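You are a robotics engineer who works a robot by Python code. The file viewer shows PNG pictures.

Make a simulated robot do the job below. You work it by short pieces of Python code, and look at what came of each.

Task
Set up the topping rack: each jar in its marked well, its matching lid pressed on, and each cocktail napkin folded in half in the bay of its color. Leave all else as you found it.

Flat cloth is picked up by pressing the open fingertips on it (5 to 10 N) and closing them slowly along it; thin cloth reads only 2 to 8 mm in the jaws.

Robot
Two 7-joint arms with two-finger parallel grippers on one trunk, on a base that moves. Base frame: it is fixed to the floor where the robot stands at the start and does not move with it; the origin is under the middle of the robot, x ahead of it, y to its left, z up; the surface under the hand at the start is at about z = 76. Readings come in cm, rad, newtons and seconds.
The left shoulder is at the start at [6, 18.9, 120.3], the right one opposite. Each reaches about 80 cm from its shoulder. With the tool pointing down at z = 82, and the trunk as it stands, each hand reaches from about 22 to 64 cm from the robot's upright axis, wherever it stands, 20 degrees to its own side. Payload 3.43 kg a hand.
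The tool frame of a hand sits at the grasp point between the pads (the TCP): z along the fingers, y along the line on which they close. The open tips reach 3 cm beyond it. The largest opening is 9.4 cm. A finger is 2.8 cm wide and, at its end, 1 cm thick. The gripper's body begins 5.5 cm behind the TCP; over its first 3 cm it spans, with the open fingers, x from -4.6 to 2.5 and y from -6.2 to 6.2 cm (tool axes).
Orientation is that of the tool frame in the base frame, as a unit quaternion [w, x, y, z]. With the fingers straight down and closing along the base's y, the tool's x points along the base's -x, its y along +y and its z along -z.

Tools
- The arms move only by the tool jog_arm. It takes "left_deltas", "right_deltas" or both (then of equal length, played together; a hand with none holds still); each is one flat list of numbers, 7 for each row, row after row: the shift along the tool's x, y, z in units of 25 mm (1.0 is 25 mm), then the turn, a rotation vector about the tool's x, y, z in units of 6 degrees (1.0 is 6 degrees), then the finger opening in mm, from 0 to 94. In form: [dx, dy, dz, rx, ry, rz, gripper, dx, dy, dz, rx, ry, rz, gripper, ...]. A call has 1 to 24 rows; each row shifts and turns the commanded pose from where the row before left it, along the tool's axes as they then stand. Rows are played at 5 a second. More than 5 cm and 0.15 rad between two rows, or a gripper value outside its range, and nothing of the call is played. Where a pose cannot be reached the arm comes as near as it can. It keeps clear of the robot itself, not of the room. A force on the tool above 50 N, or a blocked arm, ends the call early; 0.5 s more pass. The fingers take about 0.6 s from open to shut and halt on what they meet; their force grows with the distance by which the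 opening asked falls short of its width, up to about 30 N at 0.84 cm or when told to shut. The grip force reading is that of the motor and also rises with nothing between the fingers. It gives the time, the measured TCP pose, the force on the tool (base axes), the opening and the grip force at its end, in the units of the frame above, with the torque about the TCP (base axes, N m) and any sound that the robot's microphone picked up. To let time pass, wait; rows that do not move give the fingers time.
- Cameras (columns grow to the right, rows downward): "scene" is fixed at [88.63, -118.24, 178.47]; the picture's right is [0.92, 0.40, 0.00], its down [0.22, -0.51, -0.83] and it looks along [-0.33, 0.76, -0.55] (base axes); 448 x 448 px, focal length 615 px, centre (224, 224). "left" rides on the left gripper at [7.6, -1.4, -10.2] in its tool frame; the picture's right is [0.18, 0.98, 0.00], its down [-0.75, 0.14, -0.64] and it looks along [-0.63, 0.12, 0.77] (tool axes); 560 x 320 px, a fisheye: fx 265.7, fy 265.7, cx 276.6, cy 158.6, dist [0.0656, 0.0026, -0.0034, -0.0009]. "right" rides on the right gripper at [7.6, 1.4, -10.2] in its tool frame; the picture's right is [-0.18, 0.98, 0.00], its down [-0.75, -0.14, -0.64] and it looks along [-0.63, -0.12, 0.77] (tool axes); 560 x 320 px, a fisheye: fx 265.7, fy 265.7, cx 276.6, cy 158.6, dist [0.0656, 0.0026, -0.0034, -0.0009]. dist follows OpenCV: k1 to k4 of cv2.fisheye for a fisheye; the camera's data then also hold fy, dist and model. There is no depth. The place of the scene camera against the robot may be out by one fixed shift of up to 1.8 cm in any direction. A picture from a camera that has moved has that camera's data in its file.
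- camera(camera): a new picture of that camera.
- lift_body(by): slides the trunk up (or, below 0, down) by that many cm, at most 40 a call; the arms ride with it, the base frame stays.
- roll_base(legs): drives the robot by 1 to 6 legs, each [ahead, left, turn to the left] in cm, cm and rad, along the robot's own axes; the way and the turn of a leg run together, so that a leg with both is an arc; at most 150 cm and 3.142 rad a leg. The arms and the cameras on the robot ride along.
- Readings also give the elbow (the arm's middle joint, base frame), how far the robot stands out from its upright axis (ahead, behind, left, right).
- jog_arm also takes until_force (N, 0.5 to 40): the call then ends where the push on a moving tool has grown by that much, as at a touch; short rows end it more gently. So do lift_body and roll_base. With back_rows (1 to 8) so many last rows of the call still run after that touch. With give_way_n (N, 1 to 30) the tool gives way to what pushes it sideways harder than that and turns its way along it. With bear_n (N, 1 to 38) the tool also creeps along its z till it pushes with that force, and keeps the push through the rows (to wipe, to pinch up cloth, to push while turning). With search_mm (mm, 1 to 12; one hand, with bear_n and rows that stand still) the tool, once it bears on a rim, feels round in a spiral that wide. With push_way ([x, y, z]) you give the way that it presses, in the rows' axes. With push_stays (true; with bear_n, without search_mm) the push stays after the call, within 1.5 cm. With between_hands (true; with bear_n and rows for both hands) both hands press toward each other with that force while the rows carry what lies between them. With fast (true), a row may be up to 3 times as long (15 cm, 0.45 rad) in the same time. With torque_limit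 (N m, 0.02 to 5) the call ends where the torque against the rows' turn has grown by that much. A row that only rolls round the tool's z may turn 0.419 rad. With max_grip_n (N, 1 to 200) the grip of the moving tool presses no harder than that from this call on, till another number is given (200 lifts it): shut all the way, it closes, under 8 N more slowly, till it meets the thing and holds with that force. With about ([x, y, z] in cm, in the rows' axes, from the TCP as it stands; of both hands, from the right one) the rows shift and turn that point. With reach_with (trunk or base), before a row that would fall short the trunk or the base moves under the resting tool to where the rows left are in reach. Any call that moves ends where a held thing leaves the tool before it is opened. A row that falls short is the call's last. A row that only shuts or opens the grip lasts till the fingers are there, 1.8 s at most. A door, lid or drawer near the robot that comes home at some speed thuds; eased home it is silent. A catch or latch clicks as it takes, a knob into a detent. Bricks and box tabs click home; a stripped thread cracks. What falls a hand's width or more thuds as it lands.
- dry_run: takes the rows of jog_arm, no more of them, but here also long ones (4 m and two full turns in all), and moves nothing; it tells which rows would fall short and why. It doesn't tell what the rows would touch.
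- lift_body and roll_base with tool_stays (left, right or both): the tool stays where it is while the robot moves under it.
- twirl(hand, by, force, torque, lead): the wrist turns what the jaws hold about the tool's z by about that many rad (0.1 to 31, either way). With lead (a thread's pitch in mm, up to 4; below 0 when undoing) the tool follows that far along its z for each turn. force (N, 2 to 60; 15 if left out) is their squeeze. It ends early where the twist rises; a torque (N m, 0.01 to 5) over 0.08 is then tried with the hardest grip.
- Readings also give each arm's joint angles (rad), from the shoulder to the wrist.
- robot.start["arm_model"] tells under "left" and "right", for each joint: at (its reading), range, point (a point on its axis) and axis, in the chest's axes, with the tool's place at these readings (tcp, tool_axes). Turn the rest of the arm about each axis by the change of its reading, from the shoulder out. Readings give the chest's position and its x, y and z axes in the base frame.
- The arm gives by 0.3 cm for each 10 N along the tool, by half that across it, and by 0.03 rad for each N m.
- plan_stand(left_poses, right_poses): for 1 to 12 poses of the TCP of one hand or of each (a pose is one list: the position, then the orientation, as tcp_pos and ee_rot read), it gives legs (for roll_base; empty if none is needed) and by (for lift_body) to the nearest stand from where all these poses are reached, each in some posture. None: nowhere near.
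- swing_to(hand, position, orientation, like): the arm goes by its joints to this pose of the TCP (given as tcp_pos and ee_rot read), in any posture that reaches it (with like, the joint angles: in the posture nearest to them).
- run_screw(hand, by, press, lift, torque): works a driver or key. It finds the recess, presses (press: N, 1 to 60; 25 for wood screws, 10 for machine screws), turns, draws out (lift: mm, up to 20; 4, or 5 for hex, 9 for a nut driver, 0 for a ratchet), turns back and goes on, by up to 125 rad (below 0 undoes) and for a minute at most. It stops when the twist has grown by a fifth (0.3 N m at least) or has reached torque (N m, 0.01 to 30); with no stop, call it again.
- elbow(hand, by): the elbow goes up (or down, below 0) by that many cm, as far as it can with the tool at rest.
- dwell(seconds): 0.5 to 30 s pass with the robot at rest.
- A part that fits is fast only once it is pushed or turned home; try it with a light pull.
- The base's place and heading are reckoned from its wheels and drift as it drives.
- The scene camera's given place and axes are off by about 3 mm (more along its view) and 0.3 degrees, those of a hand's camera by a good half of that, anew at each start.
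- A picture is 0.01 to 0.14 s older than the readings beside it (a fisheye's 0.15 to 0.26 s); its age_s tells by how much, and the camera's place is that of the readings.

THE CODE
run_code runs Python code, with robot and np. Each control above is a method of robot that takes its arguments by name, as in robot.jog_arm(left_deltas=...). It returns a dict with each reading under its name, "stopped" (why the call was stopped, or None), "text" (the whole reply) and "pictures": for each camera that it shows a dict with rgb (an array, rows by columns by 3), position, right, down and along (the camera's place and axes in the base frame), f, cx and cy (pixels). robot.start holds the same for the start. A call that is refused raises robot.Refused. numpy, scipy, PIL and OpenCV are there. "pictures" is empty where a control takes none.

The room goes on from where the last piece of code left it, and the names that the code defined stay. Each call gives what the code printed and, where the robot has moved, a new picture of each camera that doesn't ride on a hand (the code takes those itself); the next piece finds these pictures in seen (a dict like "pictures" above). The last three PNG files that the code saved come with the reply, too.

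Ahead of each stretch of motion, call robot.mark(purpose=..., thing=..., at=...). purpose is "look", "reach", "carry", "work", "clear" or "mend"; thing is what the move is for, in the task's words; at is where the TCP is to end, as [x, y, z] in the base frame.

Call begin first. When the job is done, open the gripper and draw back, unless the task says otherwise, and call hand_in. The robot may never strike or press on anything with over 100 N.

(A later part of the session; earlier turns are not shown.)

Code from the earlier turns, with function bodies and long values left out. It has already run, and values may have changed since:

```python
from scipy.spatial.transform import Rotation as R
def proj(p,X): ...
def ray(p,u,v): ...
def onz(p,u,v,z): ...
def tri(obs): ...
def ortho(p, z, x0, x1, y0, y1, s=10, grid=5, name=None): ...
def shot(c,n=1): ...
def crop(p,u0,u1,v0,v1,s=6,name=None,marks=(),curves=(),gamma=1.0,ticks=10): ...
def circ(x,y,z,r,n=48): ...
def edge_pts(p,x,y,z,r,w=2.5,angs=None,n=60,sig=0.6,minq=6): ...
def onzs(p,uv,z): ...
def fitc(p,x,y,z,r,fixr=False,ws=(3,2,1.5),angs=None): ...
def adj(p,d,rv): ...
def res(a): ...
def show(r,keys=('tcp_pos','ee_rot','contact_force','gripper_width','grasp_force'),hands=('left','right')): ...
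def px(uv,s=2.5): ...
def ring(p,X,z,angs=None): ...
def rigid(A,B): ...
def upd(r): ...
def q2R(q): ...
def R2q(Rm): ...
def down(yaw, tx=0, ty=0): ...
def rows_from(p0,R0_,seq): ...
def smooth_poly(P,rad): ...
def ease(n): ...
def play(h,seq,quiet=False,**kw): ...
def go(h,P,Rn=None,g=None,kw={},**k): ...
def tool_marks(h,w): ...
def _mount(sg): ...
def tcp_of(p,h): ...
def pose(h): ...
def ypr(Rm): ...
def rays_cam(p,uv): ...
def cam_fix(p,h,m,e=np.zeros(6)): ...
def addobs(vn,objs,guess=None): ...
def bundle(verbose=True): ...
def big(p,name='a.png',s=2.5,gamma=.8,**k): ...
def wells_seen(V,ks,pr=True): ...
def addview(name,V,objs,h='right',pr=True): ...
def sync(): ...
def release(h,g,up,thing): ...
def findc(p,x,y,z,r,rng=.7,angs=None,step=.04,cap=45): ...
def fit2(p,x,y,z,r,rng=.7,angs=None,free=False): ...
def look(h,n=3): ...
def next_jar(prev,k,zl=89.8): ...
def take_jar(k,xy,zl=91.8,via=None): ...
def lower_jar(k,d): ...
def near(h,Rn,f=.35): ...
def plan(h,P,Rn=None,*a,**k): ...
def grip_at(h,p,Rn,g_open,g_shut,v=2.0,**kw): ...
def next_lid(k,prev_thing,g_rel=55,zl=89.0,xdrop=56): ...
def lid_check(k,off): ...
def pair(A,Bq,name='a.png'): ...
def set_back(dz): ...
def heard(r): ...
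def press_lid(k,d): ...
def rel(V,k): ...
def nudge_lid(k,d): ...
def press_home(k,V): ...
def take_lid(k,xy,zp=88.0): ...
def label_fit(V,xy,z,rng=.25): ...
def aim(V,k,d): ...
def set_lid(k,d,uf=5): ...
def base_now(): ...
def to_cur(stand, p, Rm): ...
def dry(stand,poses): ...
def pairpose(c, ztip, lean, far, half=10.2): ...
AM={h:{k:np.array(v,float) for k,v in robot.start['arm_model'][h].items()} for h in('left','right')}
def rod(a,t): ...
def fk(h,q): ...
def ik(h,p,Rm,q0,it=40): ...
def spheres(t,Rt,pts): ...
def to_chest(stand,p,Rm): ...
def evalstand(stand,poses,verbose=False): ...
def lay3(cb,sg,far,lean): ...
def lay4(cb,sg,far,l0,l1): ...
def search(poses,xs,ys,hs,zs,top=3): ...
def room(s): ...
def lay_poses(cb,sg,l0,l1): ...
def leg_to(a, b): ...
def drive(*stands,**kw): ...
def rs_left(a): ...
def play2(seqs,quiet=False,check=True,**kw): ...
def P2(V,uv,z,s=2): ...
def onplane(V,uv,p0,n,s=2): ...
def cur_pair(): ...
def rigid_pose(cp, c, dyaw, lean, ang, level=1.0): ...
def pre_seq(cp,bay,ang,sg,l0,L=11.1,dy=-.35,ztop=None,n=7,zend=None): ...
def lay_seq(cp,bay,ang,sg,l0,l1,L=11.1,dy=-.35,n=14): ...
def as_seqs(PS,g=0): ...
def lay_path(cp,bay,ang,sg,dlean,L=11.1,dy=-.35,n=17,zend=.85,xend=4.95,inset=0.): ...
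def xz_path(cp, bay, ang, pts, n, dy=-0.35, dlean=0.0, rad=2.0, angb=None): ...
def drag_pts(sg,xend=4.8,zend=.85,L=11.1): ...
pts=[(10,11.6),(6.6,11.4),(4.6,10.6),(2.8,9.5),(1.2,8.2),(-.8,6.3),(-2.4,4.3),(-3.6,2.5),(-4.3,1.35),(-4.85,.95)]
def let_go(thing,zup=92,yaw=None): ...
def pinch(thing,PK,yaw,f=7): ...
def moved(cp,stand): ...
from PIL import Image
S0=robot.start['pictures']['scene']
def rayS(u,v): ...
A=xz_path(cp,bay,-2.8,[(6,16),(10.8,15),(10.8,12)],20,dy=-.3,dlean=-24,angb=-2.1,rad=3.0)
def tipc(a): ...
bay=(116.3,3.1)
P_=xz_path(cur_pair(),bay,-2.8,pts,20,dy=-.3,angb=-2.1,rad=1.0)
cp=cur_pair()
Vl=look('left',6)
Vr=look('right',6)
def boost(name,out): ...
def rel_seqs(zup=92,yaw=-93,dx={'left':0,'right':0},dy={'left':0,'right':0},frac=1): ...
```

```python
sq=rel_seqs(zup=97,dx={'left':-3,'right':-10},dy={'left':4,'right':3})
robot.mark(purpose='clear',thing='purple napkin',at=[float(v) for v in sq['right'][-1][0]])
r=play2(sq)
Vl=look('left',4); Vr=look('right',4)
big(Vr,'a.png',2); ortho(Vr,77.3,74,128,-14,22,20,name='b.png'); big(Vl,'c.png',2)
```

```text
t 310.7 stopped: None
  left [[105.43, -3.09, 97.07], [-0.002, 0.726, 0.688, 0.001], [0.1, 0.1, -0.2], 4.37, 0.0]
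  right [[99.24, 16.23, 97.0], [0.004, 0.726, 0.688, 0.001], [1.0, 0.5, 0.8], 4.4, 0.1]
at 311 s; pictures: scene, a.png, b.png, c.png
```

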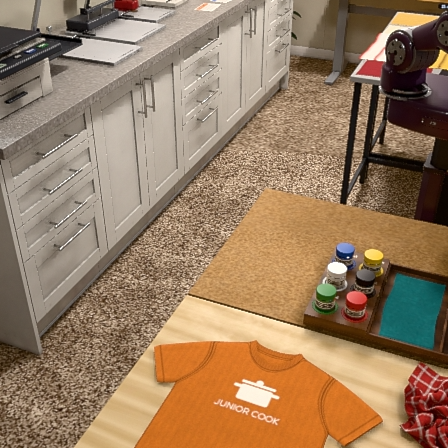

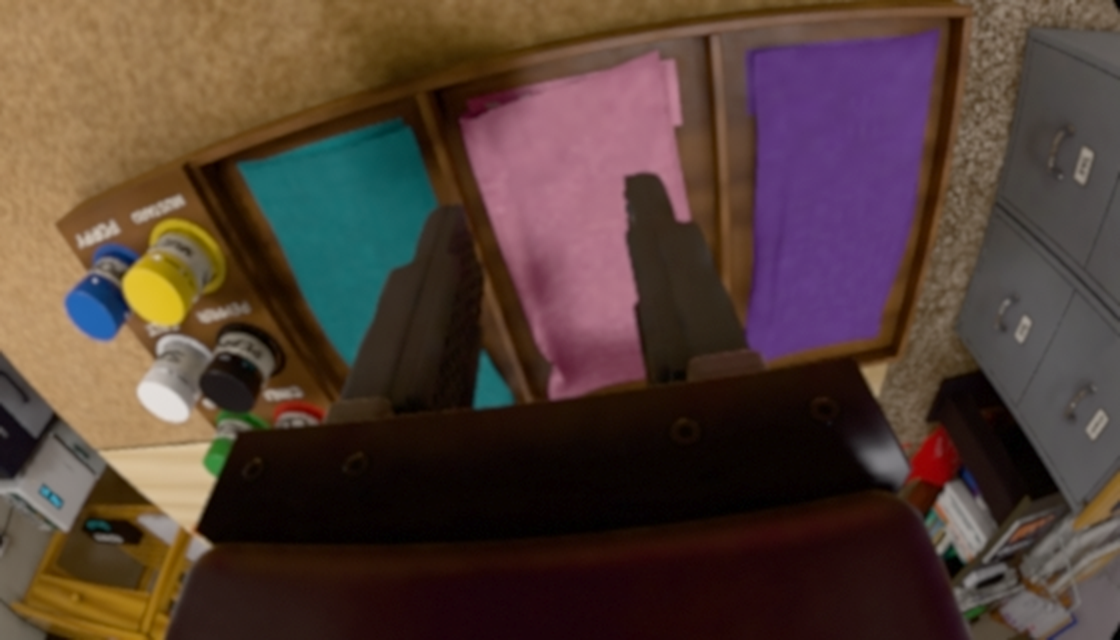

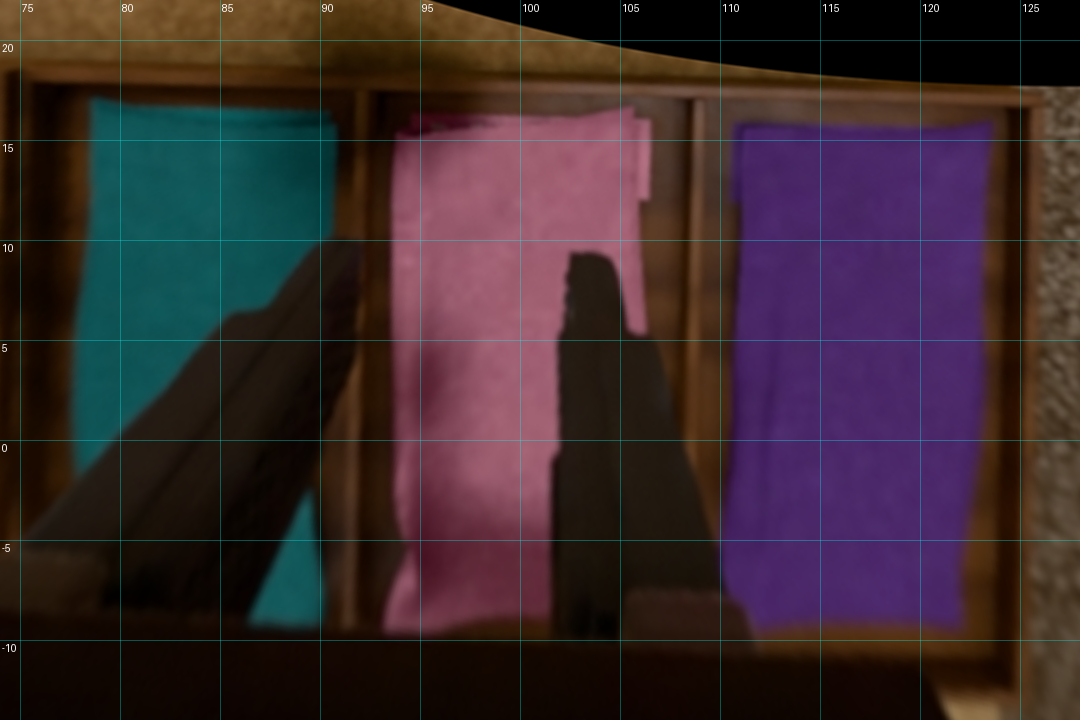

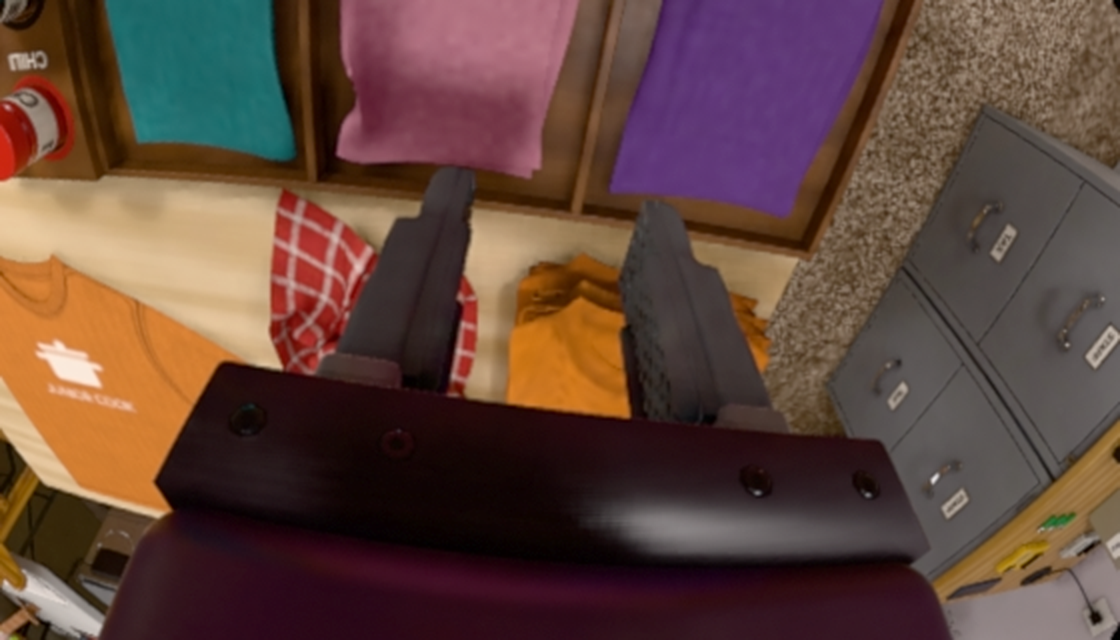

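```python
ortho(Vl,77.3,74,126,-14,4,21,name='a.png'); ortho(Vl,77.3,90,110,-13,2,45,name='b.png'); print(Vl['position'],Vr['position'])
V=shot('scene',6); Image.fromarray(V['rgb']).crop((290,220,448,380)).resize((948,960),Image.LANCZOS).save('c.png')
```

```text
[104.5285782    4.5731291  107.04382639] [101.20372598  24.0188013  107.39742354]
at 311 s; pictures: a.png, b.png, c.png
```

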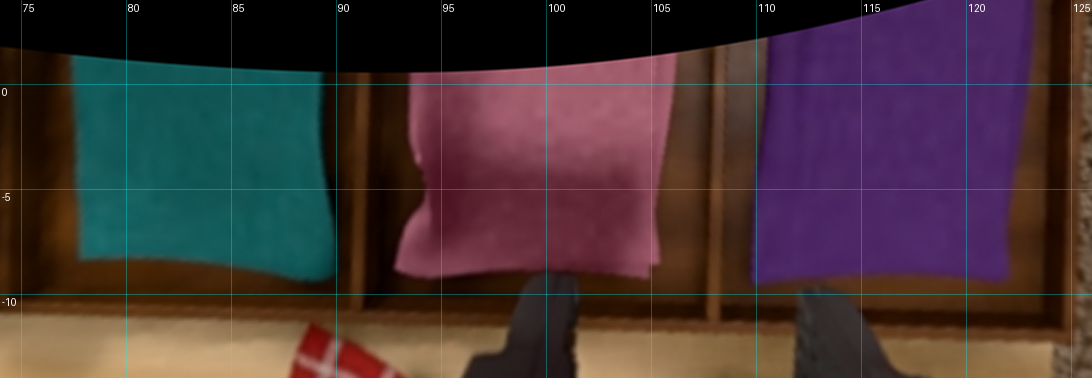

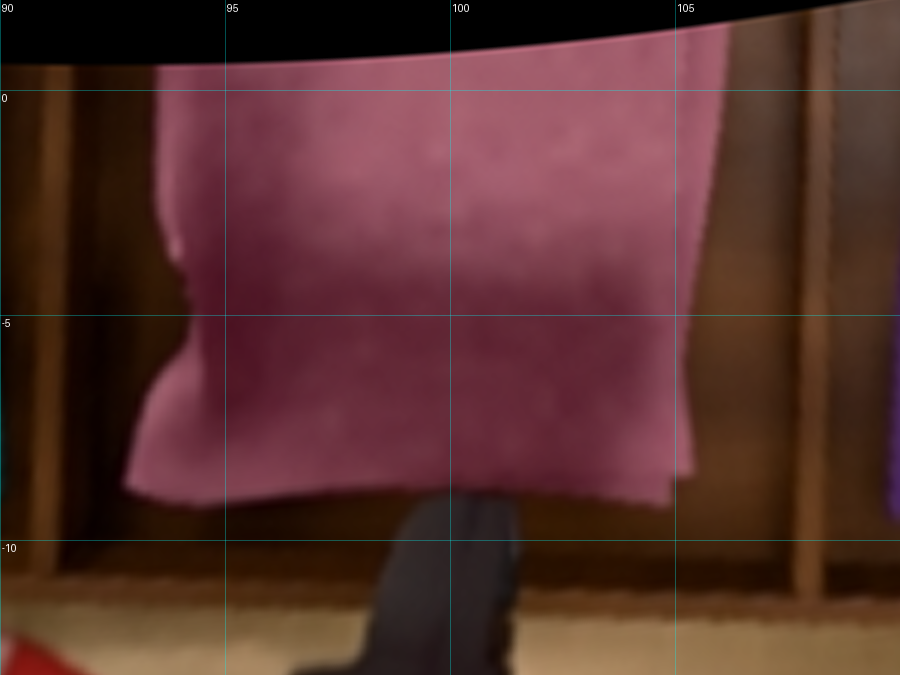

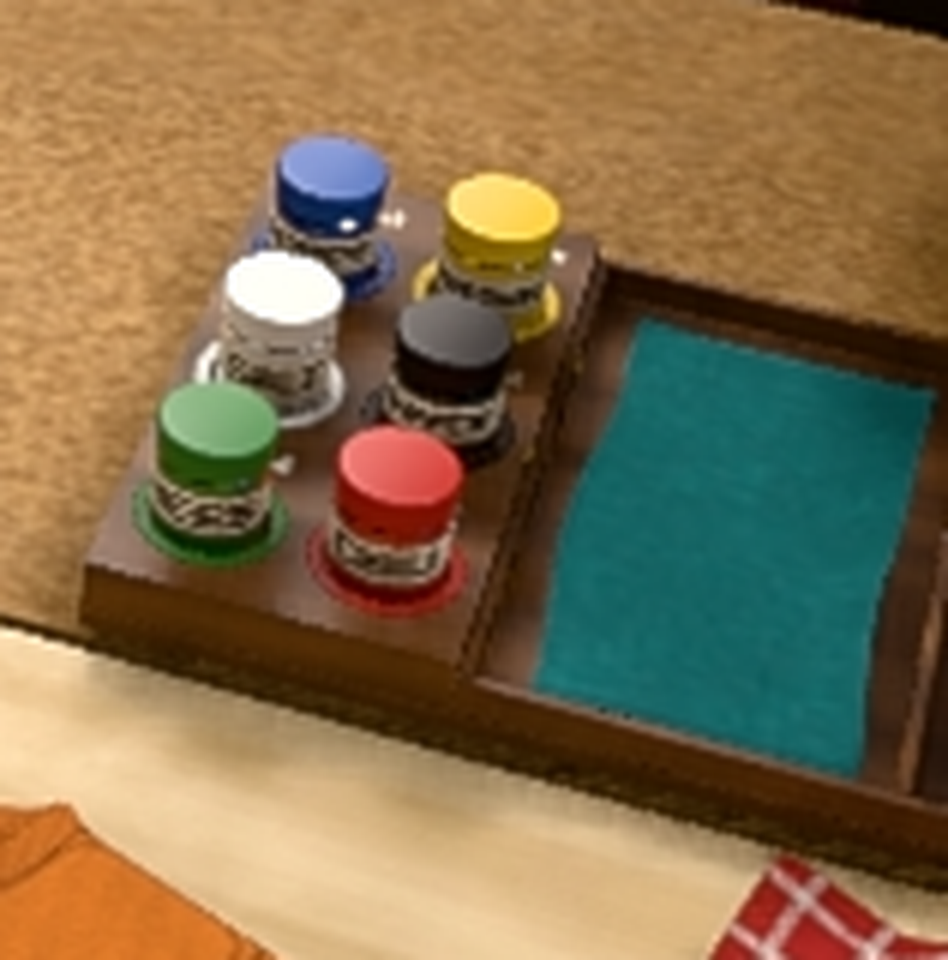

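```python
Vl=look('left',8); Vr=look('right',8)
rowsI=[]
for V_ in(Vl,Vr):
    ims=[]
    for z in(77.3,78.3,79.3):
        ortho(V_,z,90,98,-11,1,40,name='t.png'); a=np.asarray(Image.open('t.png').convert('RGB')).astype(float)/255
        ims.append((np.clip(a*1.5,0,1)**.8*255).astype(np.uint8))
    rowsI.append(np.hstack(ims))
Image.fromarray(np.vstack(rowsI)).save('a.png')
```

```text
at 311 s; pictures: t.png, a.png
```

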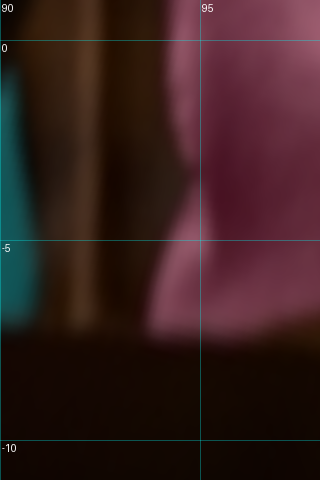

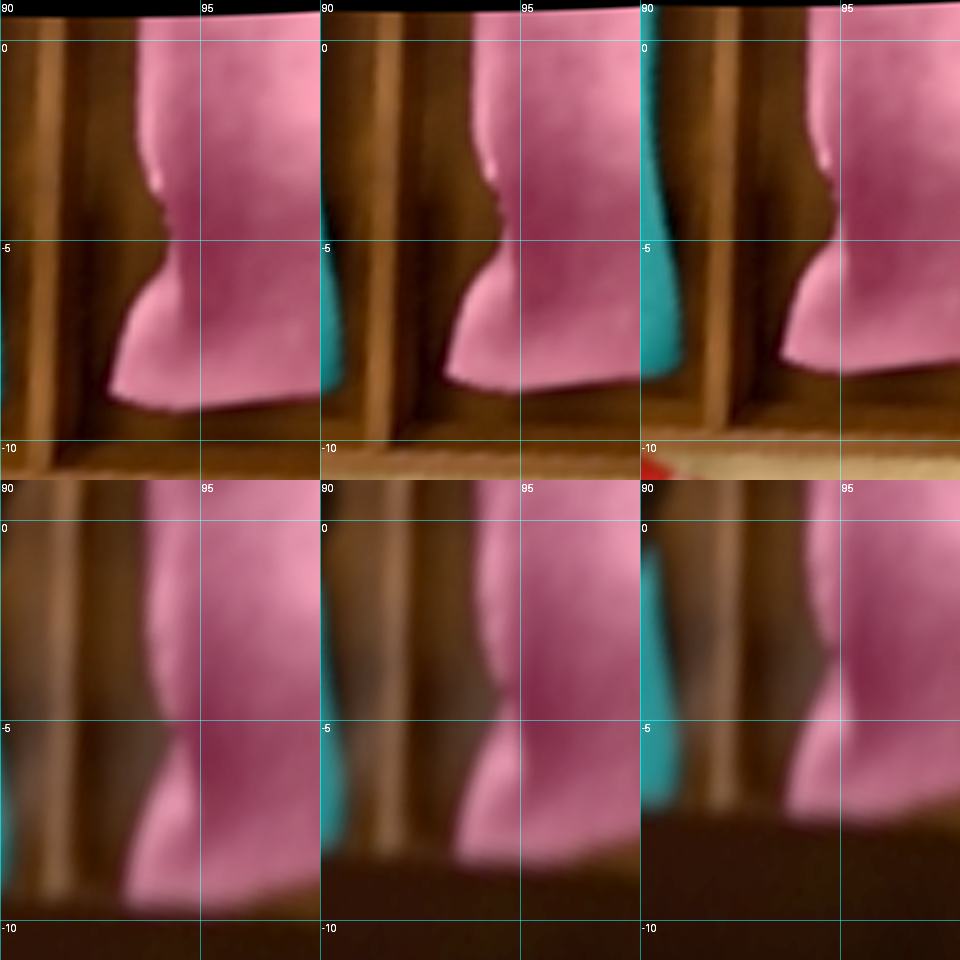

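```python
V=shot('scene',6); a=S0['rgb'].astype(float); b=V['rgb'].astype(float); b*=a.mean()/b.mean()
im=np.hstack([S0['rgb'],np.clip(V['rgb'],0,255).astype(np.uint8),np.clip(np.abs(a-b)*2.5,0,255).astype(np.uint8)]); Image.fromarray(im).save('a.png')
```

```text
at 311 s; pictures: a.png
```

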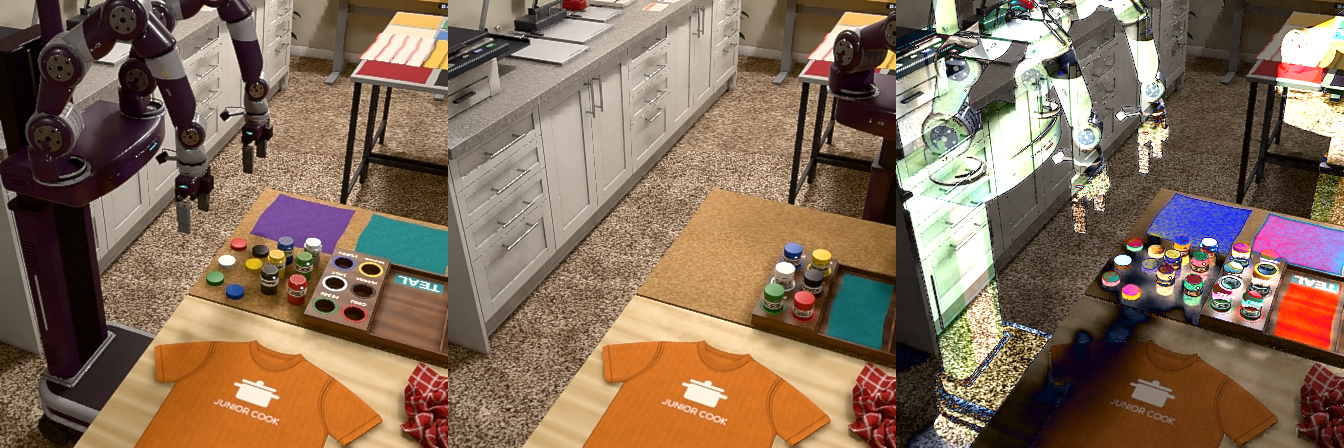

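Request:
hand_in()

```text
Handed in.
```

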